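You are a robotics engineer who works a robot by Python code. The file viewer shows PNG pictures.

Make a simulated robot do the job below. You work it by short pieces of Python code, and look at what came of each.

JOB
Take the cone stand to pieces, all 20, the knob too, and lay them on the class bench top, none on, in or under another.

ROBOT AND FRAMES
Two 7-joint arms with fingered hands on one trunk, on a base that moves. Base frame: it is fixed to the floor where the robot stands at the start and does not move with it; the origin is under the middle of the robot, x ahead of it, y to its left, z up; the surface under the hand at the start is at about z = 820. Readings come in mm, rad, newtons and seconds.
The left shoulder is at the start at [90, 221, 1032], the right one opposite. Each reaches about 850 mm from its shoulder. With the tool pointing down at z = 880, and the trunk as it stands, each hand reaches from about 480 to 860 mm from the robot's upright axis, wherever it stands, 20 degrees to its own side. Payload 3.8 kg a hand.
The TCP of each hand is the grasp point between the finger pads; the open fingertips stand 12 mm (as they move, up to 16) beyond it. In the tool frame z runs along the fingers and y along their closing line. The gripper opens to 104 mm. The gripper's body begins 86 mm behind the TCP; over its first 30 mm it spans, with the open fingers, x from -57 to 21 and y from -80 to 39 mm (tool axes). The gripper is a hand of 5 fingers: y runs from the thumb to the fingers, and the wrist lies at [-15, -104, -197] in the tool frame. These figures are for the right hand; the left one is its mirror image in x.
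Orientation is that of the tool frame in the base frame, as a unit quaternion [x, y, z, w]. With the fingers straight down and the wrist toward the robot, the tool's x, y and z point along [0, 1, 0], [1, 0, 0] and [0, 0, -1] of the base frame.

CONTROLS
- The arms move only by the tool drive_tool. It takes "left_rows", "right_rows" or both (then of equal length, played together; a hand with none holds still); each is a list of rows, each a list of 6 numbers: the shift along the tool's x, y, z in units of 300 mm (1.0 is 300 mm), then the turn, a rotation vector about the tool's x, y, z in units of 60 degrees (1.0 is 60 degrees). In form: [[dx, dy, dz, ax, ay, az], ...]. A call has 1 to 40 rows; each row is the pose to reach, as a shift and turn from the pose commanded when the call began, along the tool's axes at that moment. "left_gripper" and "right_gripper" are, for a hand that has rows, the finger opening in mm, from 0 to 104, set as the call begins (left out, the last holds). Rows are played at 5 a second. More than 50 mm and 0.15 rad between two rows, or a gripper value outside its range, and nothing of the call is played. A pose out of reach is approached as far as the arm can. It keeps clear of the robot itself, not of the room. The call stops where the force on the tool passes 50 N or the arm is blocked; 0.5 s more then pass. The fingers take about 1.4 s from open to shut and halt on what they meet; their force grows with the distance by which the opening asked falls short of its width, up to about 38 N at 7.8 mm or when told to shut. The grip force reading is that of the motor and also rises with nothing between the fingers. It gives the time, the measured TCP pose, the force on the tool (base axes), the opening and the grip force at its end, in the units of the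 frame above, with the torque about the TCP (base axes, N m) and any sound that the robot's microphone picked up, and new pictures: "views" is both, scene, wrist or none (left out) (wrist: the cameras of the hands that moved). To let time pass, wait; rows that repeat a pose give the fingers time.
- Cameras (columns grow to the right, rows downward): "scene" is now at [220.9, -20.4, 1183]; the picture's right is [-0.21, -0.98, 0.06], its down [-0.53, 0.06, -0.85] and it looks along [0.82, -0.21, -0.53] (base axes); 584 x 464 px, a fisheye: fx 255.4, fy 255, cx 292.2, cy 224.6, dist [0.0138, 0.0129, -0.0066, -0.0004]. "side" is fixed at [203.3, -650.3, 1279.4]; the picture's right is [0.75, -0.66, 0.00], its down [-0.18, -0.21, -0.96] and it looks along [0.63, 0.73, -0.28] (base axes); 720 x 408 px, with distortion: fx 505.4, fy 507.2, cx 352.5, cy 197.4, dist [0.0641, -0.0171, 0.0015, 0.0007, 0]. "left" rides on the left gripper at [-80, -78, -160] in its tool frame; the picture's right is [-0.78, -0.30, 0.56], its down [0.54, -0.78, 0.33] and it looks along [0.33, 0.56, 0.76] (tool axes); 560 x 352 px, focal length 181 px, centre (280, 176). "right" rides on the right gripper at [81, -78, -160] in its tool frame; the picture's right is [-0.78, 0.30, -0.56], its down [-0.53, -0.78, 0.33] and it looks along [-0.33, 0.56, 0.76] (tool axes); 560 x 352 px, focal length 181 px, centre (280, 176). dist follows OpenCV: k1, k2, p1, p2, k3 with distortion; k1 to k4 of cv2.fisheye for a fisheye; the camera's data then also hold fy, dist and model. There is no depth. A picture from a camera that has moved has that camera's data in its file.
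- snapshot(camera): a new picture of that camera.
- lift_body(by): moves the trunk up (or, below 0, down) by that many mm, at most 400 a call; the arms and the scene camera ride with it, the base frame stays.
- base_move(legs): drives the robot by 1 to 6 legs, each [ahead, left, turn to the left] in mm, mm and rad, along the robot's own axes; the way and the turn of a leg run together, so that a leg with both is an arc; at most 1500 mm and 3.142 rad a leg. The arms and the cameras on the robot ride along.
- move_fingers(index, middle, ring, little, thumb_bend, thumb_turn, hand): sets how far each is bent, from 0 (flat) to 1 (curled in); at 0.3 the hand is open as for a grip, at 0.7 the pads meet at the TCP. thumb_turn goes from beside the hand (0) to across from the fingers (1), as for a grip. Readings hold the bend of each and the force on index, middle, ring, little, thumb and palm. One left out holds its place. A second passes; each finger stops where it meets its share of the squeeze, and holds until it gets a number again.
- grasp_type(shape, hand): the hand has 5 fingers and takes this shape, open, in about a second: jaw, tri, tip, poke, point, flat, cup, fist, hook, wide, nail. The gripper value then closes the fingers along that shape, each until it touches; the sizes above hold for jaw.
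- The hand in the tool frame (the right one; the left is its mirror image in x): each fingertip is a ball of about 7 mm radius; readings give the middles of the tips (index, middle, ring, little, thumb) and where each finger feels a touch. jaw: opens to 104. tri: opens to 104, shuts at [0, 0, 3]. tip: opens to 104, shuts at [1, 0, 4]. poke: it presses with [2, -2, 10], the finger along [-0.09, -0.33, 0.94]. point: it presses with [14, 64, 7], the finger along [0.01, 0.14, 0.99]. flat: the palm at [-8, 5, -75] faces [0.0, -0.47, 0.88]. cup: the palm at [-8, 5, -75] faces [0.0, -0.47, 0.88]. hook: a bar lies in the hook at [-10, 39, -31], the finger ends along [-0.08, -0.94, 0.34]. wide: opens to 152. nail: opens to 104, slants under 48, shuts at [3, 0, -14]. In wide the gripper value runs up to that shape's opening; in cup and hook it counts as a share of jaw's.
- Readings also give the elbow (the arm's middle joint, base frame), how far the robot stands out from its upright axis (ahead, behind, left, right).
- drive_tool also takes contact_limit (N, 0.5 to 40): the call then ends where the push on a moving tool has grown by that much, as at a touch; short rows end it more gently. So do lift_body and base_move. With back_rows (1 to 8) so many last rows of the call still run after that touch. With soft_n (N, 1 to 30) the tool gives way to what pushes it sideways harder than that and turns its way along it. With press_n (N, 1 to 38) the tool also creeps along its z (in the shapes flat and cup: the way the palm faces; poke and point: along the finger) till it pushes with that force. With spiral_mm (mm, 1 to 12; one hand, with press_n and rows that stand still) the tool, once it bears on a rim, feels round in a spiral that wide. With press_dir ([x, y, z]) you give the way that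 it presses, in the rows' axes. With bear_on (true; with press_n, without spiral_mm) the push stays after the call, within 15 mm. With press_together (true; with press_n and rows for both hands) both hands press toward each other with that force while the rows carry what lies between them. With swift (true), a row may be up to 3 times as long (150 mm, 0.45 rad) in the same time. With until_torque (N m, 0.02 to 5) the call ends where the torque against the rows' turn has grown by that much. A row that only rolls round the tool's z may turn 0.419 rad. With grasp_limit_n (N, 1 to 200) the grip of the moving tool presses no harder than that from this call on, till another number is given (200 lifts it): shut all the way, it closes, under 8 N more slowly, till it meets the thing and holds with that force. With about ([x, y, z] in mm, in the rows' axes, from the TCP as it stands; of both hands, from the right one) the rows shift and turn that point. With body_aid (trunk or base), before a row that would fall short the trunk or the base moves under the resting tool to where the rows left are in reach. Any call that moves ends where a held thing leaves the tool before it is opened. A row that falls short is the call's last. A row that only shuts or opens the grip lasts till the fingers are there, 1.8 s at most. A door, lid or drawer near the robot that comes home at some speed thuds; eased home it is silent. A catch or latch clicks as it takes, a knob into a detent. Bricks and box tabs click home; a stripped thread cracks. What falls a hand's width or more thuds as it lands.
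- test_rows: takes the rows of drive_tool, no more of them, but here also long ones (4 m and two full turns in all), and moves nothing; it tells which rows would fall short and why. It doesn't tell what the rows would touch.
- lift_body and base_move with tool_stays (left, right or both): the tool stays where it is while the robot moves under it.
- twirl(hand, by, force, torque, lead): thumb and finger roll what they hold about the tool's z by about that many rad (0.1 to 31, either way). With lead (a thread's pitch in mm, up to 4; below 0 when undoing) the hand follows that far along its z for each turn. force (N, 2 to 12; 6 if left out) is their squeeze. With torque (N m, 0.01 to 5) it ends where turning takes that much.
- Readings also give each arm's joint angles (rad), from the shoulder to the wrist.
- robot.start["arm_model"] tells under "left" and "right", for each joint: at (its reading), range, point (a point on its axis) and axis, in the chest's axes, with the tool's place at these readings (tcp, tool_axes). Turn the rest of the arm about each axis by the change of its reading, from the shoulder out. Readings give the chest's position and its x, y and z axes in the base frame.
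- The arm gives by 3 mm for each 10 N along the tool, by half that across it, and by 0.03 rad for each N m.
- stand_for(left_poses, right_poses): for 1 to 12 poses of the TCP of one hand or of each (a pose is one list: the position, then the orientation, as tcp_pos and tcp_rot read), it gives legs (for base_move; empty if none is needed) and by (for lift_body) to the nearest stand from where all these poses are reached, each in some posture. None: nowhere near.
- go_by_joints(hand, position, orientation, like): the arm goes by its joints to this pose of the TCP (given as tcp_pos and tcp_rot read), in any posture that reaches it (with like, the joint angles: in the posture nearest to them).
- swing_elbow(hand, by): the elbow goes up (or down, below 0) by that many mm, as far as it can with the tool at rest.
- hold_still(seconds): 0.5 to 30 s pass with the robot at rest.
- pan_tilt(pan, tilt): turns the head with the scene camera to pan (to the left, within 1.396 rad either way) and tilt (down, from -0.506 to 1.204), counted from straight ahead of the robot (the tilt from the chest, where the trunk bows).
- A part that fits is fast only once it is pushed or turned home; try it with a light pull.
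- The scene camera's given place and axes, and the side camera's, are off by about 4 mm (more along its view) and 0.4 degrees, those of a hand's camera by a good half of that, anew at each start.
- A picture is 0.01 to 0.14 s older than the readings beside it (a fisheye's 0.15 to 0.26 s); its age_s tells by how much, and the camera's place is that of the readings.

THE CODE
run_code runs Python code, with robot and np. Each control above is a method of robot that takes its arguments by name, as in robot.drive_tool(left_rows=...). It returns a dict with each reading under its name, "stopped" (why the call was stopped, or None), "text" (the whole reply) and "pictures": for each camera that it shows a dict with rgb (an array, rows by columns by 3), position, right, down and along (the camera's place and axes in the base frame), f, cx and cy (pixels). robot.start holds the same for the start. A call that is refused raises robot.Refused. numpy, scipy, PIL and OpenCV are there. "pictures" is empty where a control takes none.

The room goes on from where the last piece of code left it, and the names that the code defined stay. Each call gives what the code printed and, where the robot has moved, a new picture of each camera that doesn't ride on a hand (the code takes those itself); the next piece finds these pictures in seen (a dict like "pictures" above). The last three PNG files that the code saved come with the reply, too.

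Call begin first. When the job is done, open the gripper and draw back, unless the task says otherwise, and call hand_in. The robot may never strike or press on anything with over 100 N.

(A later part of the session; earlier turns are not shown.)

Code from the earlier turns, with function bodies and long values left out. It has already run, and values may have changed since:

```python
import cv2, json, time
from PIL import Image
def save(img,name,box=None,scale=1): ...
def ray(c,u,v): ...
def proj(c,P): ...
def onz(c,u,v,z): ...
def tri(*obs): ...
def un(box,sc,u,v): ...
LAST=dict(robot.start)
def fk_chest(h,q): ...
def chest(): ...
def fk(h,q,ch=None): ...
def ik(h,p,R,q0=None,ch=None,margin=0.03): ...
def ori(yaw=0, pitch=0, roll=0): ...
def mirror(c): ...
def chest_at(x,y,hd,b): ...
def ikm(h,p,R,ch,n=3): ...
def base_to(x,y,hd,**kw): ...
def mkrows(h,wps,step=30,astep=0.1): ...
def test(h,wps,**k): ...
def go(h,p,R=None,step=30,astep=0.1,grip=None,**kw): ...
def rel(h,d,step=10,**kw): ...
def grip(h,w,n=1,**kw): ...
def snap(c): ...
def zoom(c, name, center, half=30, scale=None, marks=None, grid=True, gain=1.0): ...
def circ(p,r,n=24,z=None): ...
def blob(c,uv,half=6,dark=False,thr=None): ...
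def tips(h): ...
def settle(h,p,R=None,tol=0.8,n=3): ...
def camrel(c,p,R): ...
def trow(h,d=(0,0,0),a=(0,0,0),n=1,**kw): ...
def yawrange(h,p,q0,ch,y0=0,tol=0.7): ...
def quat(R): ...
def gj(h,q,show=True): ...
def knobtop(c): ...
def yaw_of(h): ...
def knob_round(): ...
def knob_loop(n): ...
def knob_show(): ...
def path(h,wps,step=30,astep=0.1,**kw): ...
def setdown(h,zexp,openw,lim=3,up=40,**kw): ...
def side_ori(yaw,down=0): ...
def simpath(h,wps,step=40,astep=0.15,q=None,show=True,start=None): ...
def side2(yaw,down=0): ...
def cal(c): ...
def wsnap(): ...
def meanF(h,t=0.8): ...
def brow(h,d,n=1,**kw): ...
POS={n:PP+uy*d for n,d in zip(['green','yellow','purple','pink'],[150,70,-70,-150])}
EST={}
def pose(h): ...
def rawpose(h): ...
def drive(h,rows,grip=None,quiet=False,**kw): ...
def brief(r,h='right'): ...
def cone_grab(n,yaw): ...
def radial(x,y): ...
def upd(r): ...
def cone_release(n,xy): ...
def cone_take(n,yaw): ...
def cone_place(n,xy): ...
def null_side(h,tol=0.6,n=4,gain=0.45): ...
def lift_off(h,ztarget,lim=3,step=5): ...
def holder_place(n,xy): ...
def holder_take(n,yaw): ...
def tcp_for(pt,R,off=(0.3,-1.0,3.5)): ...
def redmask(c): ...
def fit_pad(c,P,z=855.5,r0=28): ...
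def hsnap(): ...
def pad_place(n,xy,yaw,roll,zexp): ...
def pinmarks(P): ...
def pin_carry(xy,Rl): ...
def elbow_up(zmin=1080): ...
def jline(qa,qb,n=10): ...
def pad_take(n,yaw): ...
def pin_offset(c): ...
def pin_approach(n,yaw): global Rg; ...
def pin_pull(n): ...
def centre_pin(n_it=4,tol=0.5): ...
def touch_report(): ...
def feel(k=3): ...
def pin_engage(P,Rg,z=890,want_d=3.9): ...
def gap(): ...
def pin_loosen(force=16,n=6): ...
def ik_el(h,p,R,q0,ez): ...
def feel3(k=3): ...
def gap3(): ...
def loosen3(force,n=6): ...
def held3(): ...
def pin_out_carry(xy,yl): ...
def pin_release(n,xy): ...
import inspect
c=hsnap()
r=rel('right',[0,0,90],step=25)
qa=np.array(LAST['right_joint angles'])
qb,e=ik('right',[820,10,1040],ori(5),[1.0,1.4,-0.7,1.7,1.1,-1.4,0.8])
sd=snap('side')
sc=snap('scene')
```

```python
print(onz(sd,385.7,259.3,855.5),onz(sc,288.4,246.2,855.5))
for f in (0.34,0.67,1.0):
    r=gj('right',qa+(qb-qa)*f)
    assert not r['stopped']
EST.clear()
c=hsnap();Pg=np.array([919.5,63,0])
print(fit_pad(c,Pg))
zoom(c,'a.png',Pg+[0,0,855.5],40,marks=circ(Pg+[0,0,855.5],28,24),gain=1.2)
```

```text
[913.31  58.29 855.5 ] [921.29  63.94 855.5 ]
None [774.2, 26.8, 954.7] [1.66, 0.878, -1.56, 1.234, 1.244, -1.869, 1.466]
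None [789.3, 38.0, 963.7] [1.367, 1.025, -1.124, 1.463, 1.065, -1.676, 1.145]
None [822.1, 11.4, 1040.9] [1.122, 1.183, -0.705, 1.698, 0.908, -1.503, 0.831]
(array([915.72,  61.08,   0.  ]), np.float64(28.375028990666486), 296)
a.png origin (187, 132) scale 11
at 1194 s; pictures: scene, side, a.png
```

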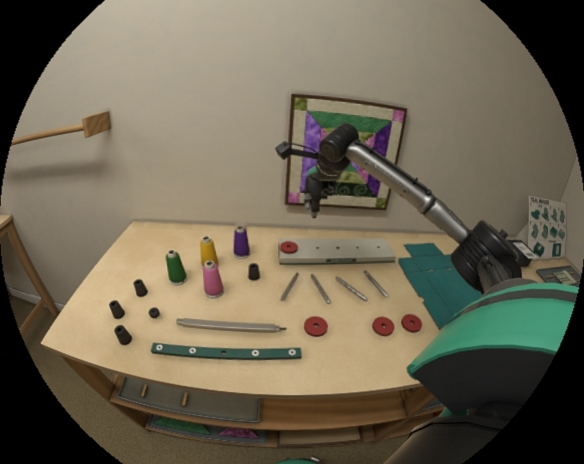

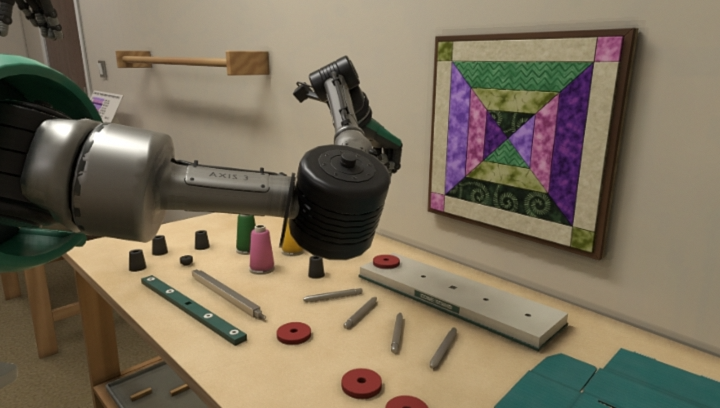

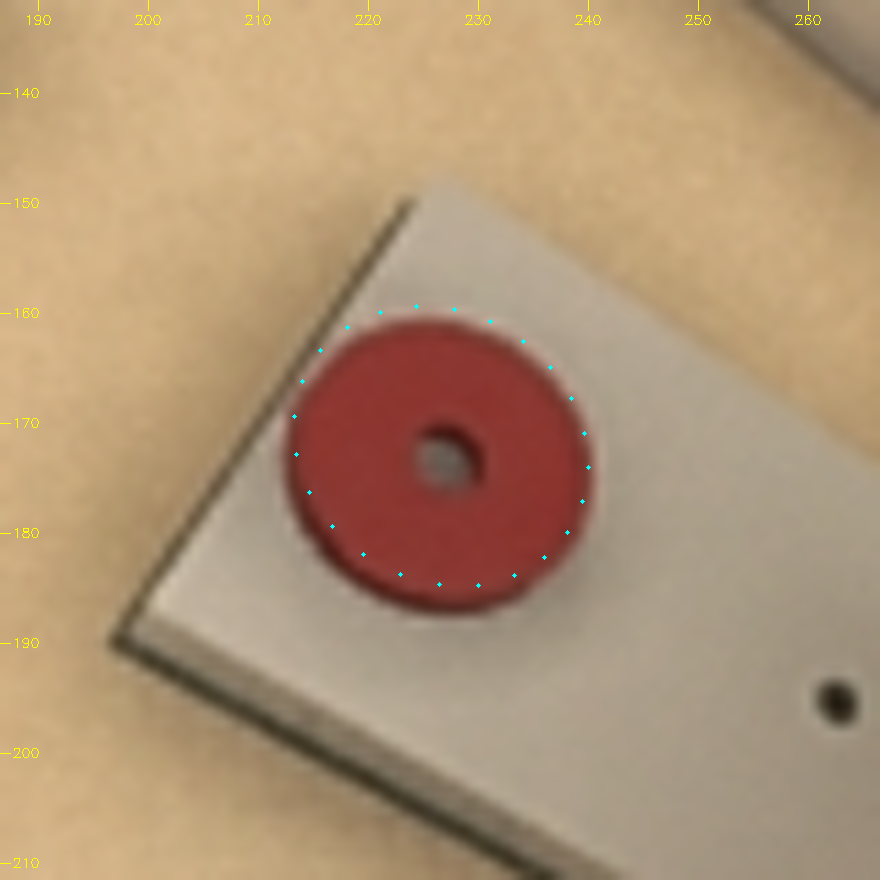

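```python
POS['green_old']=POS['green'].copy();POS['green']=np.array([916.5,61.3,0])
pad_take('green',5);print(LAST['right_width'],LAST['right_grasp_force'],LAST['right_joint angles'])
```

```text
pad [916.4   60.94   0.  ] 28.724958221730102 491
t=1201.1 stop=stopped in row 9 (right hand): the force on the tool changed by as muc p=[917.1, 60.5, 858.2] F=[-0.6, -0.5, 1.2] w=74.3 g=0.1 ff=[0.1, 1.4, 0.0, 0.0, 0.0, 0.0]
    touch=[None, [-12.0, 44.5, 11.4], None, None, None]
pad (array([914.56,  61.45,   0.  ]), np.float64(29.112679536575946), 463) [[959.76  73.21 853.97]
 [961.31  55.28 853.42]
 [872.02  55.99 854.51]]
t=1203.2 stop= p=[917.1, 60.6, 858.1] F=[0.4, 0.11, 1.67] w=51.5 g=5.5 ff=[2.7, 4.0, 0.0, 0.0, 5.6, 0.1]
    touch=[[8.0, 26.6, 4.3], [-9.5, 28.7, 5.4], None, None, [-0.7, -28.8, 3.5]]
t=1205.2 stop= p=[917.8, 62.6, 876.2] F=[0.2, 0.1, 0.8] w=51.4 g=5.4 ff=[2.7, 2.9, 0.1, 0.0, 5.6, 0.0]
    touch=[[7.7, 27.5, 3.8], [-8.0, 26.6, 4.5], None, None, [-1.3, -28.7, 2.5]]
c.png origin (225, 155) scale 9
51.4 6.4 [1.157, 0.813, -0.808, 1.101, 0.7, -1.199, 0.675]
at 1207 s; pictures: scene, side, c.png
```

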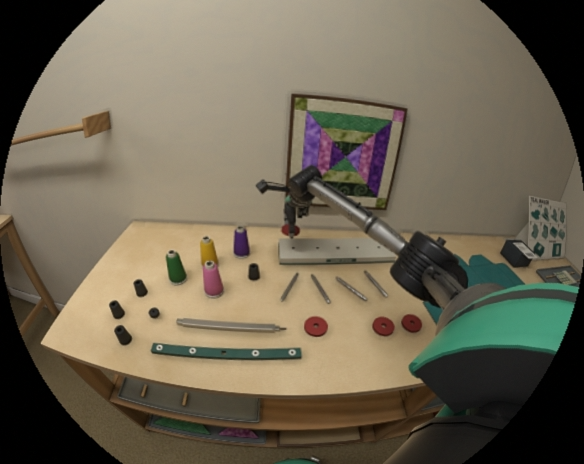

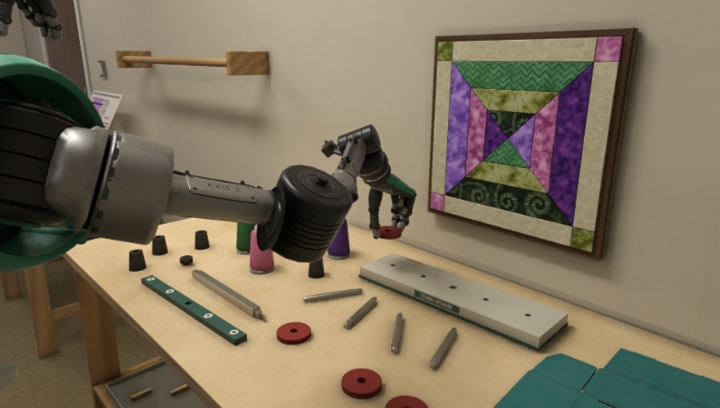

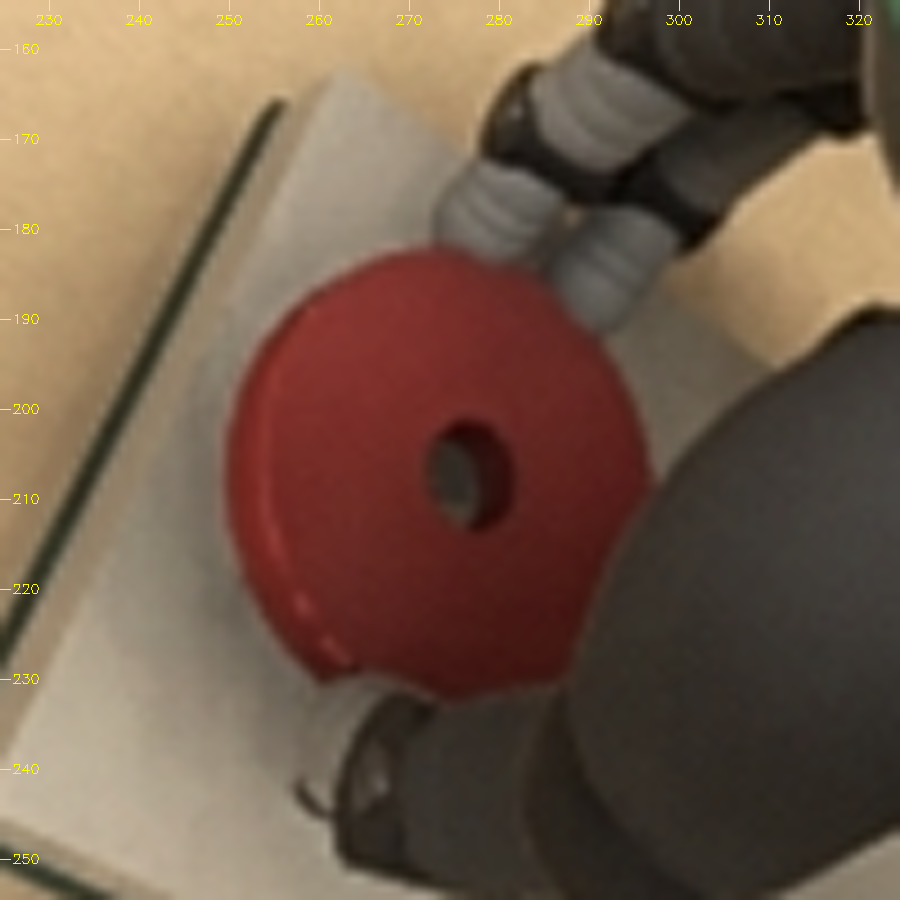

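```python
pad_place('green',(624,-97),0,0,833)
```

```text
elbow [416.5, -356.0, 1249.3]
t=1214.4 stop=stopped in row 7 (right hand): the force on the tool changed by as muc p=[625.4, -97.1, 831.9] F=[0.3, -0.3, -0.1] w=51.2 g=5.8 ff=[2.7, 3.2, 0.0, 0.0, 6.5, 0.1]
    touch=[[8.1, 26.5, 3.8], [-8.4, 28.8, 3.3], None, None, [-0.6, -29.3, 4.1]]
b.png origin (273, 297) scale 9
at 1219 s; pictures: scene, side, b.png, a.png
```

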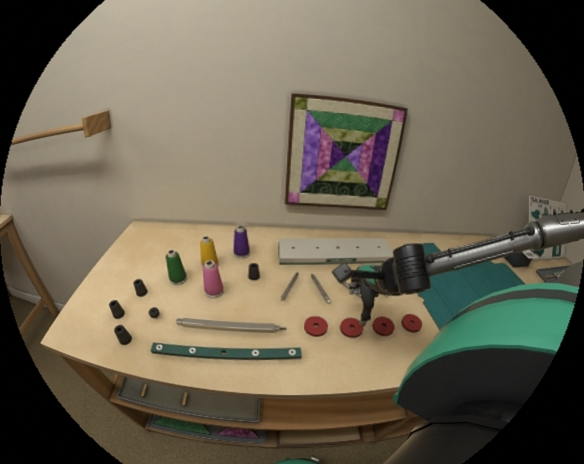

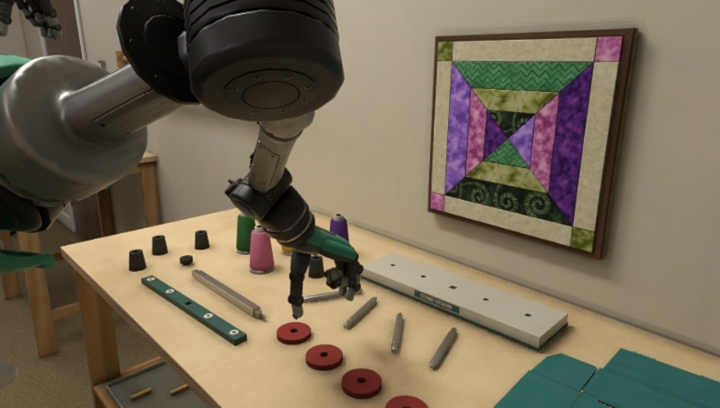

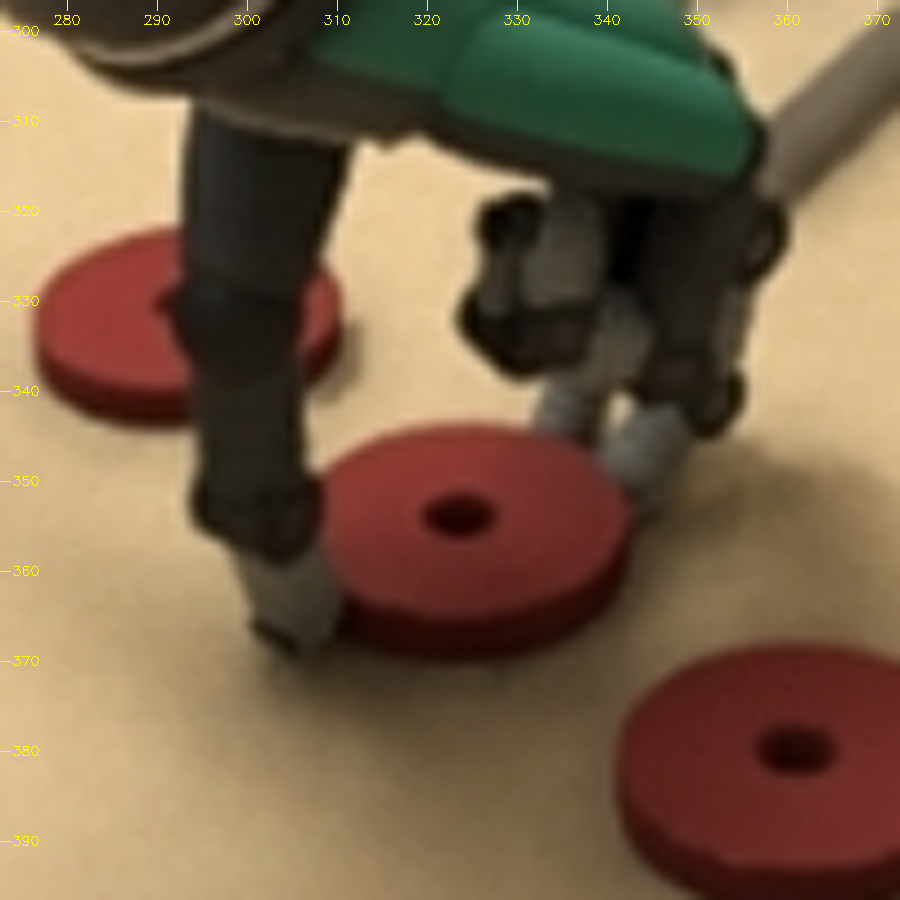

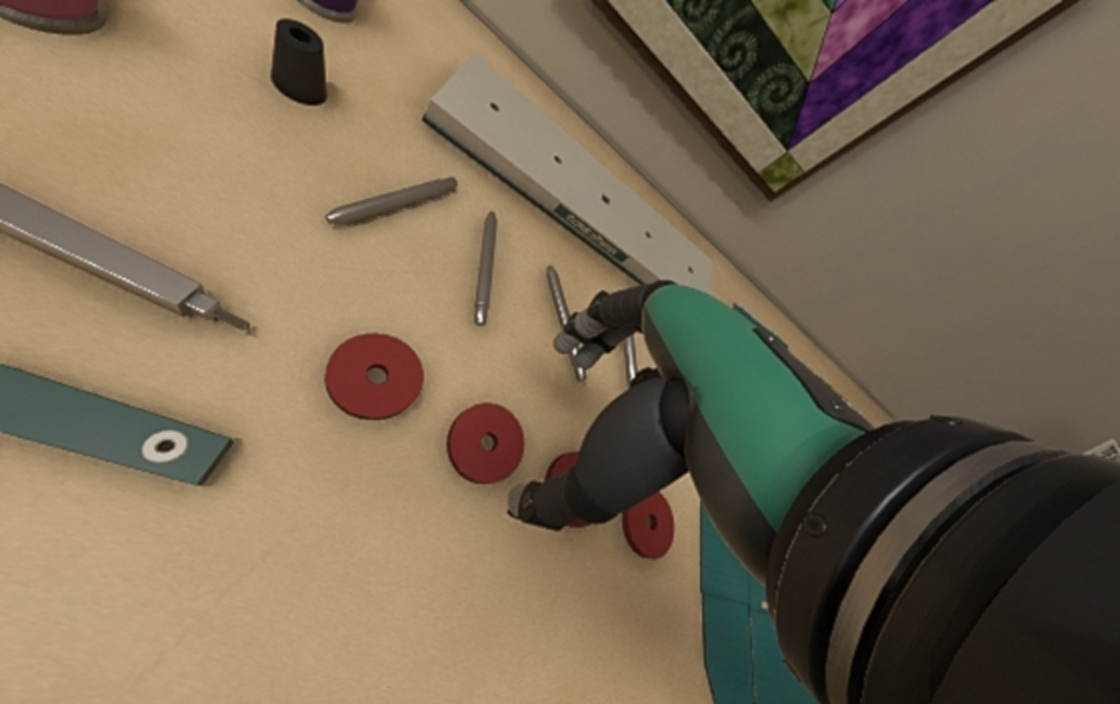

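```python
r=go('right',[740,-120,1060],ori(0),step=25);print(r['right_joint angles'],r['right_elbow'])
c1=hsnap();save(c1,'a.png',None,2)
W=[([760,120,1070],ori(10))]
print(test('right',W)['text'])
r=path('right',W,step=25);print(r['right_joint angles'],r['right_elbow'])
c2=hsnap();save(c2,'b.png',None,2)
```

```text
t=1220.7 stop= p=[741.0, -119.5, 1060.0] F=[-0.6, -0.8, 0.2] w=76.1 g=0.0 ff=[0.1, 0.0, 0.1, 0.0, 0.0, 0.0]
[0.661, 2.066, -0.56, 2.066, 1.435, -1.005, 0.991] [389.2, -350.2, 1298.6]
every row is in reach
right fingertips at the last pose, as now bent (base frame): [[803.0, 135.0, 1067.0], [806.0, 118.0, 1067.0], [757.0, 93.0, 1126.0], [758.0, 82.0, 1133.0], [714.0, 111.0, 1068.0]]
t=1223.2 stop= p=[760.0, 120.3, 1070.5] F=[0.1, 1.0, 0.9] w=76.1 g=0.1 ff=[0.0, 0.1, 0.0, 0.1, 0.0, 0.0]
[-0.464, 2.342, 0.538, 1.773, 1.543, -0.99, 1.232] [502.6, -191.7, 1341.8]
at 1223 s; pictures: scene, side, a.png, b.png
```

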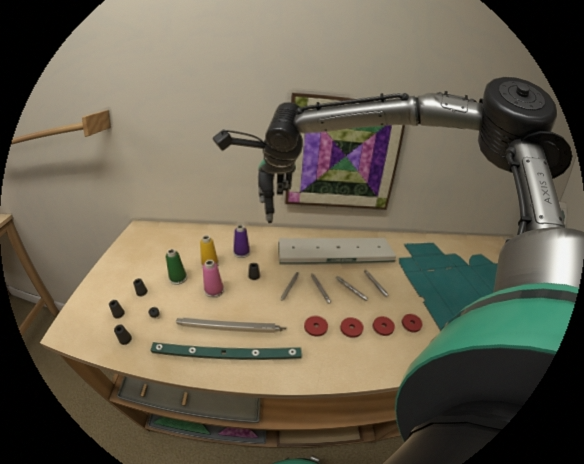

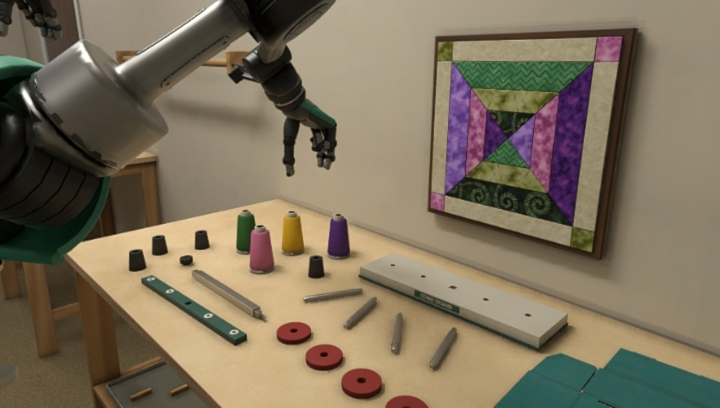

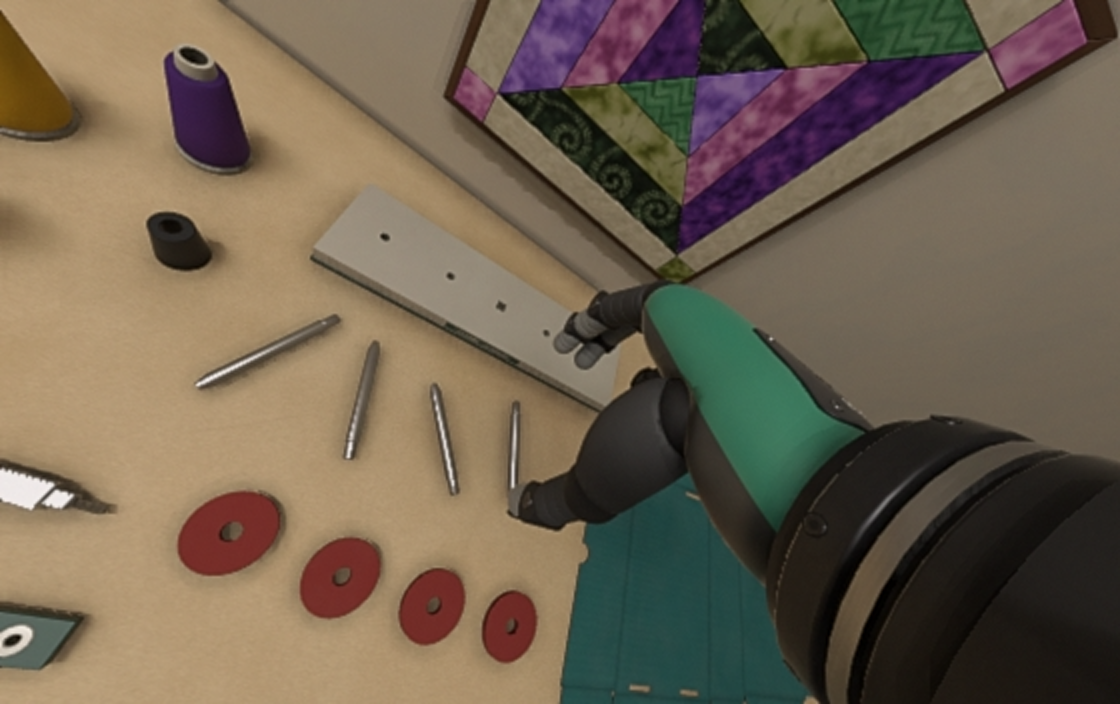

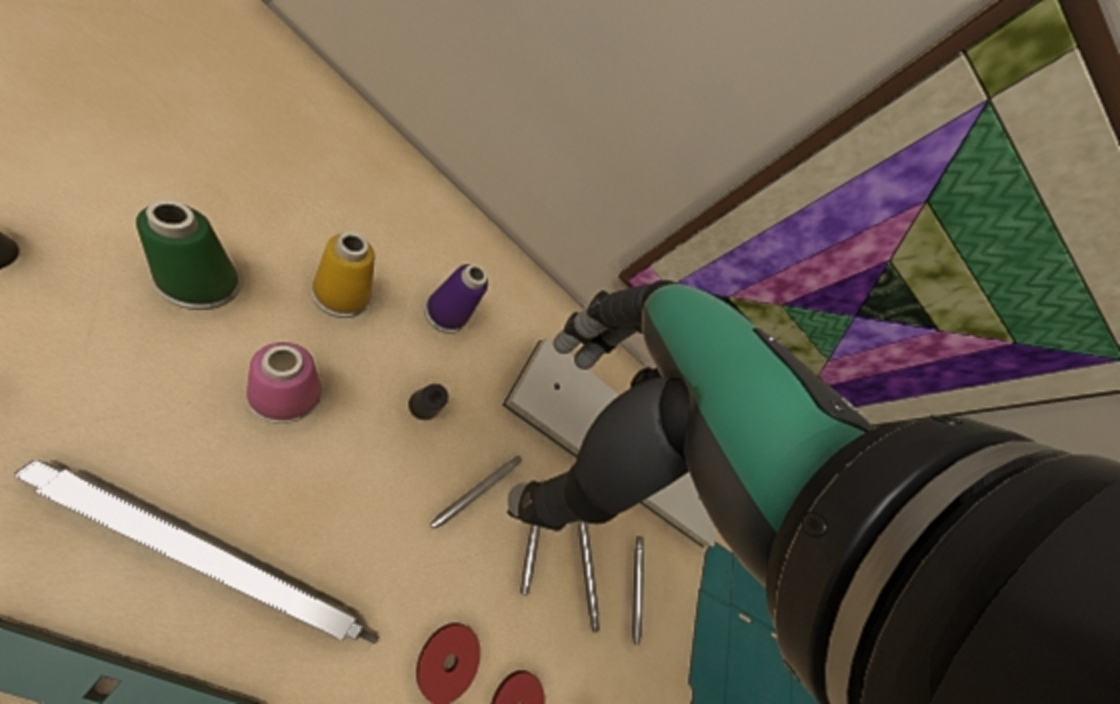

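```python
W=[([640,-60,1130],ori(5))]
t=test('right',W)['text'];print(t);assert t.startswith('every row')
r=path('right',W,step=25,grip=104);print(r['right_joint angles'],r['right_elbow'],r.get('left_tcp_pos'),r.get('left_width'))
s1=snap('scene');d1=snap('side')
upd(robot.hold_still(seconds=10))
s2=snap('scene');d2=snap('side')
for a,b,n in((s1,s2,'scene'),(d1,d2,'side')):
    df=cv2.GaussianBlur(np.abs(a['rgb'].astype(float)-b['rgb'].astype(float)).mean(2),(5,5),0)
    print(n,df.max(),np.unravel_index(df.argmax(),df.shape))
zoom(s2,'a.png',(265,295),(185,85),scale=4,grid=False,gain=1.1)
print(LAST.get('left_tcp_pos'),LAST.get('left_width'),LAST['right_tcp_pos'],LAST['right_width'])
```

```text
every row is in reach
right fingertips at the last pose, as now bent (base frame): [[684.0, -49.0, 1127.0], [685.0, -66.0, 1127.0], [635.0, -87.0, 1186.0], [634.0, -98.0, 1193.0], [594.0, -65.0, 1128.0]]
t=1225.6 stop= p=[637.4, -62.3, 1131.5] F=[0.1, 0.0, 0.7] w=103.7 g=0.0 ff=[0.1, 0.0, 0.0, 0.1, 0.1, 0.0]
[0.981, 1.997, -0.436, 2.334, 1.545, -1.379, 1.059] [373.4, -368.3, 1269.7] [415.6, 519.7, 1310.7] 103.8
scene 37.686197916666664 (np.int64(108), np.int64(430))
side 71.24348958333333 (np.int64(63), np.int64(144))
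a.png origin (80, 210) scale 4
[415.6, 519.8, 1310.8] 103.8 [637.6, -62.1, 1131.7] 103.7
at 1236 s; pictures: scene, side, a.png
```

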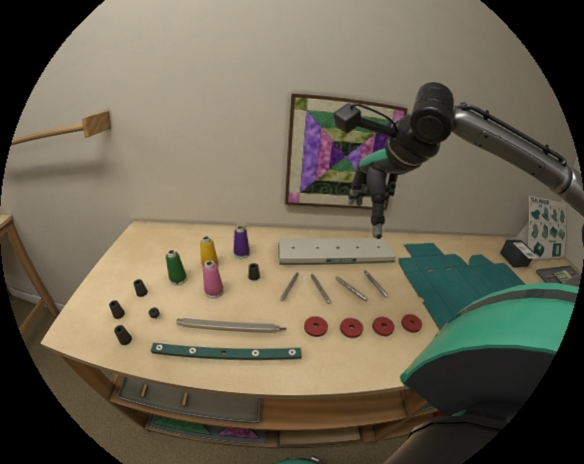

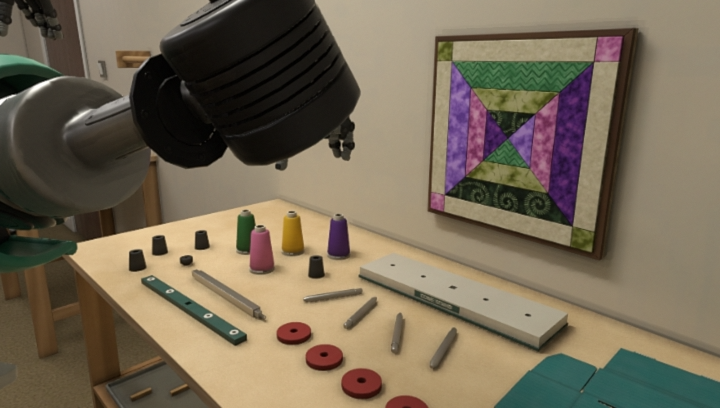

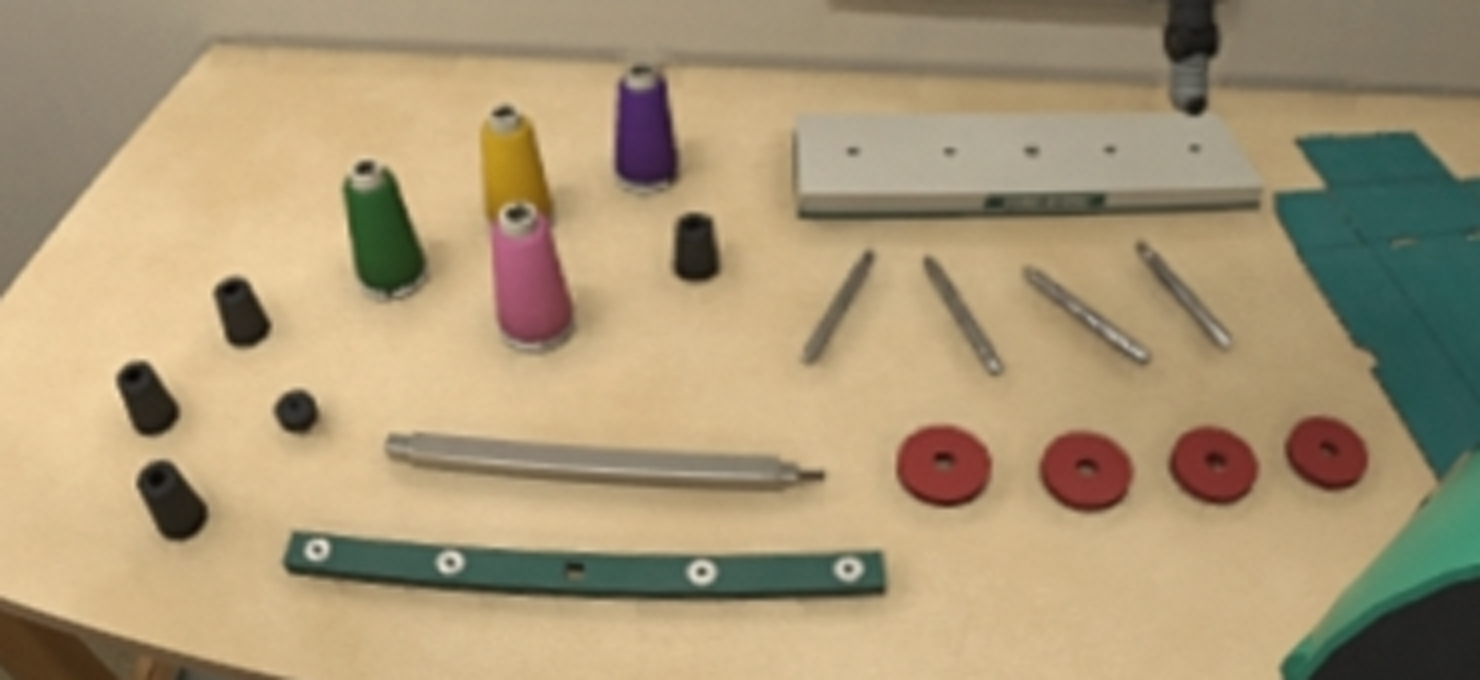

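```python
df=cv2.GaussianBlur(np.abs(d1['rgb'].astype(float)-d2['rgb'].astype(float)).mean(2),(5,5),0)[205:408,120:580];print('side',df.max())
df=cv2.GaussianBlur(np.abs(s1['rgb'].astype(float)-s2['rgb'].astype(float)).mean(2),(5,5),0)[245:365,100:425];print('scene',df.max())
df=cv2.GaussianBlur(np.abs(sd['rgb'].astype(float)-d2['rgb'].astype(float)).mean(2),(5,5),0)[284:372,345:465];print('pins vs t=1190',df.max())
```

```text
side 2.1523437499999996
scene 14.5234375
pins vs t=1190 53.743489583333336
at 1236 s; pictures: none, as the robot has not moved
```

```python
a=zoom(sd,None,(385,325),(90,55),scale=6,gain=1.1);b=zoom(d2,None,(385,325),(90,55),scale=6,gain=1.1)
Image.fromarray(np.vstack([a,b])).save('a.png')
print(np.unravel_index(df.argmax(),df.shape))
upd(robot.hold_still(seconds=25));d3=snap('side')
df=cv2.GaussianBlur(np.abs(d3['rgb'].astype(float)-d2['rgb'].astype(float)).mean(2),(5,5),0)[205:408,120:580];print('side, 25 s later',df.max())
```

```text
(np.int64(76), np.int64(0))
side, 25 s later 1.6562499999999998
at 1261 s; pictures: scene, side, a.png
```

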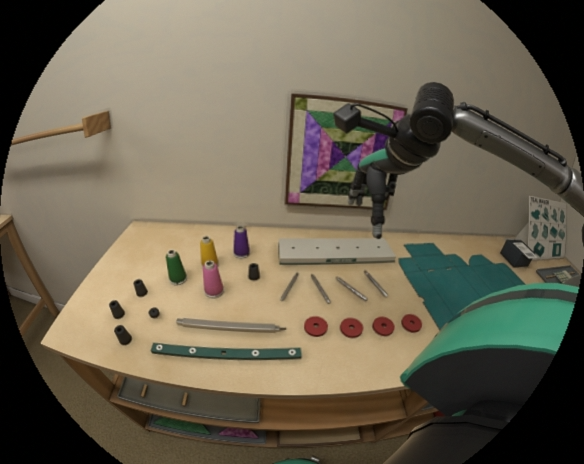

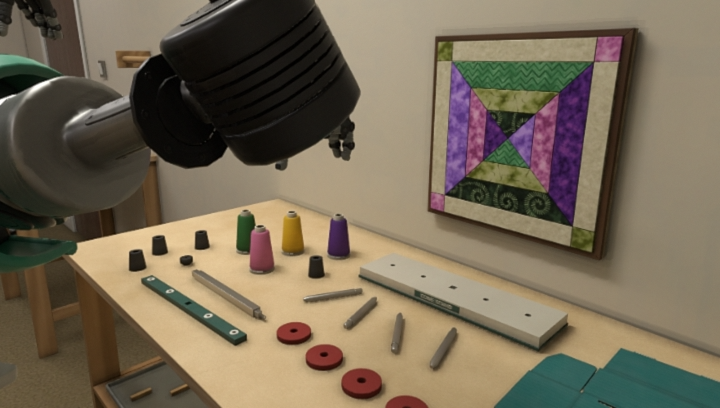

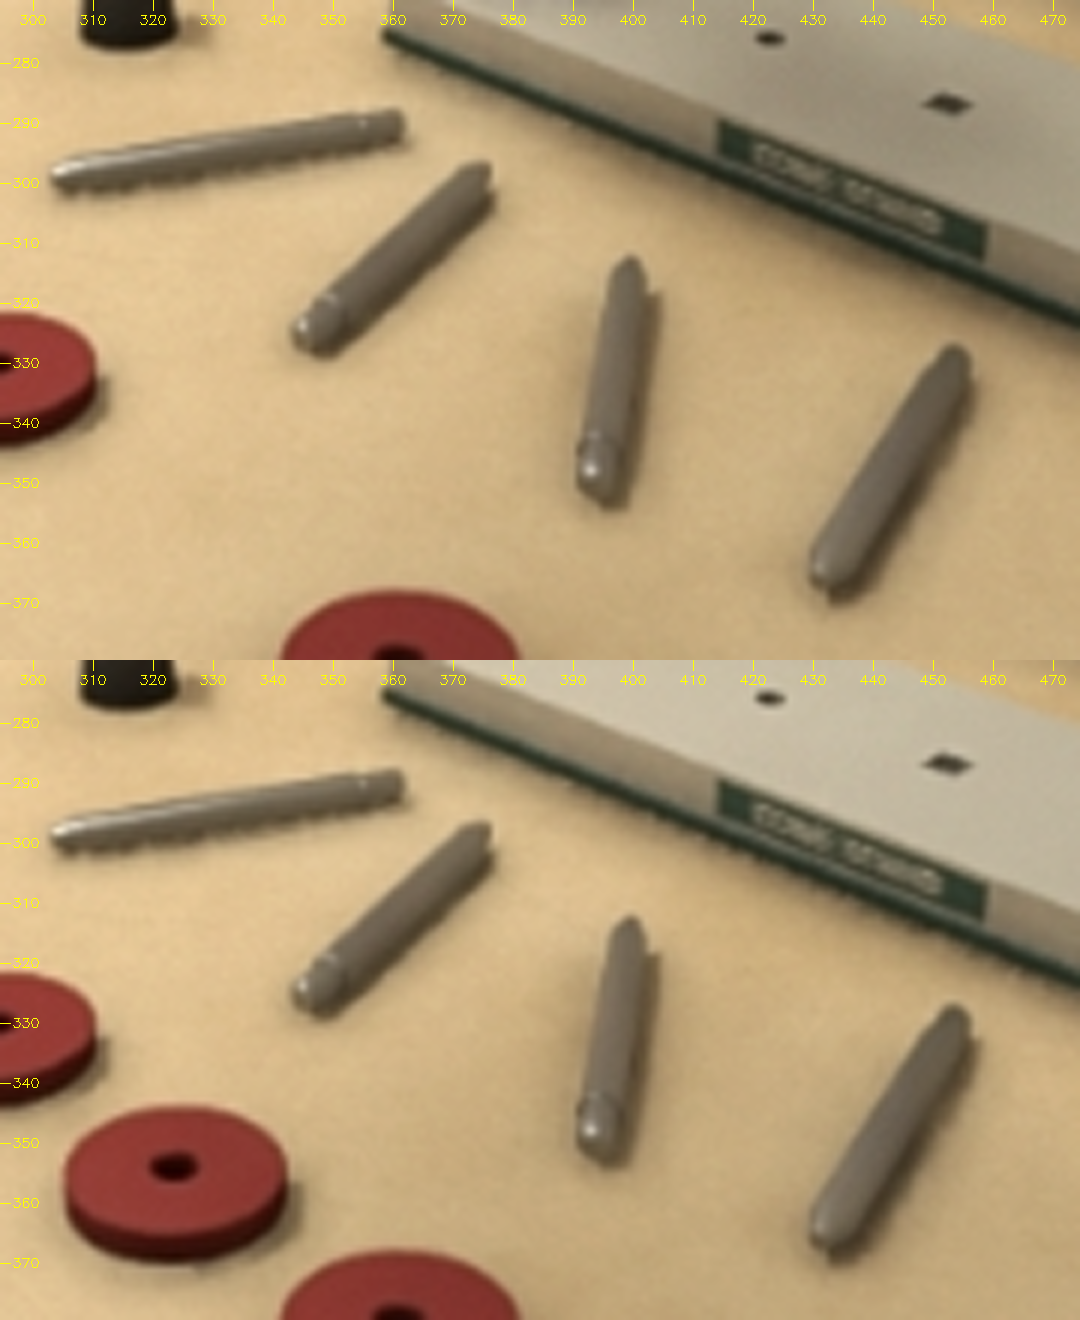

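Request:
hand_in()

```text
Handed in.
```

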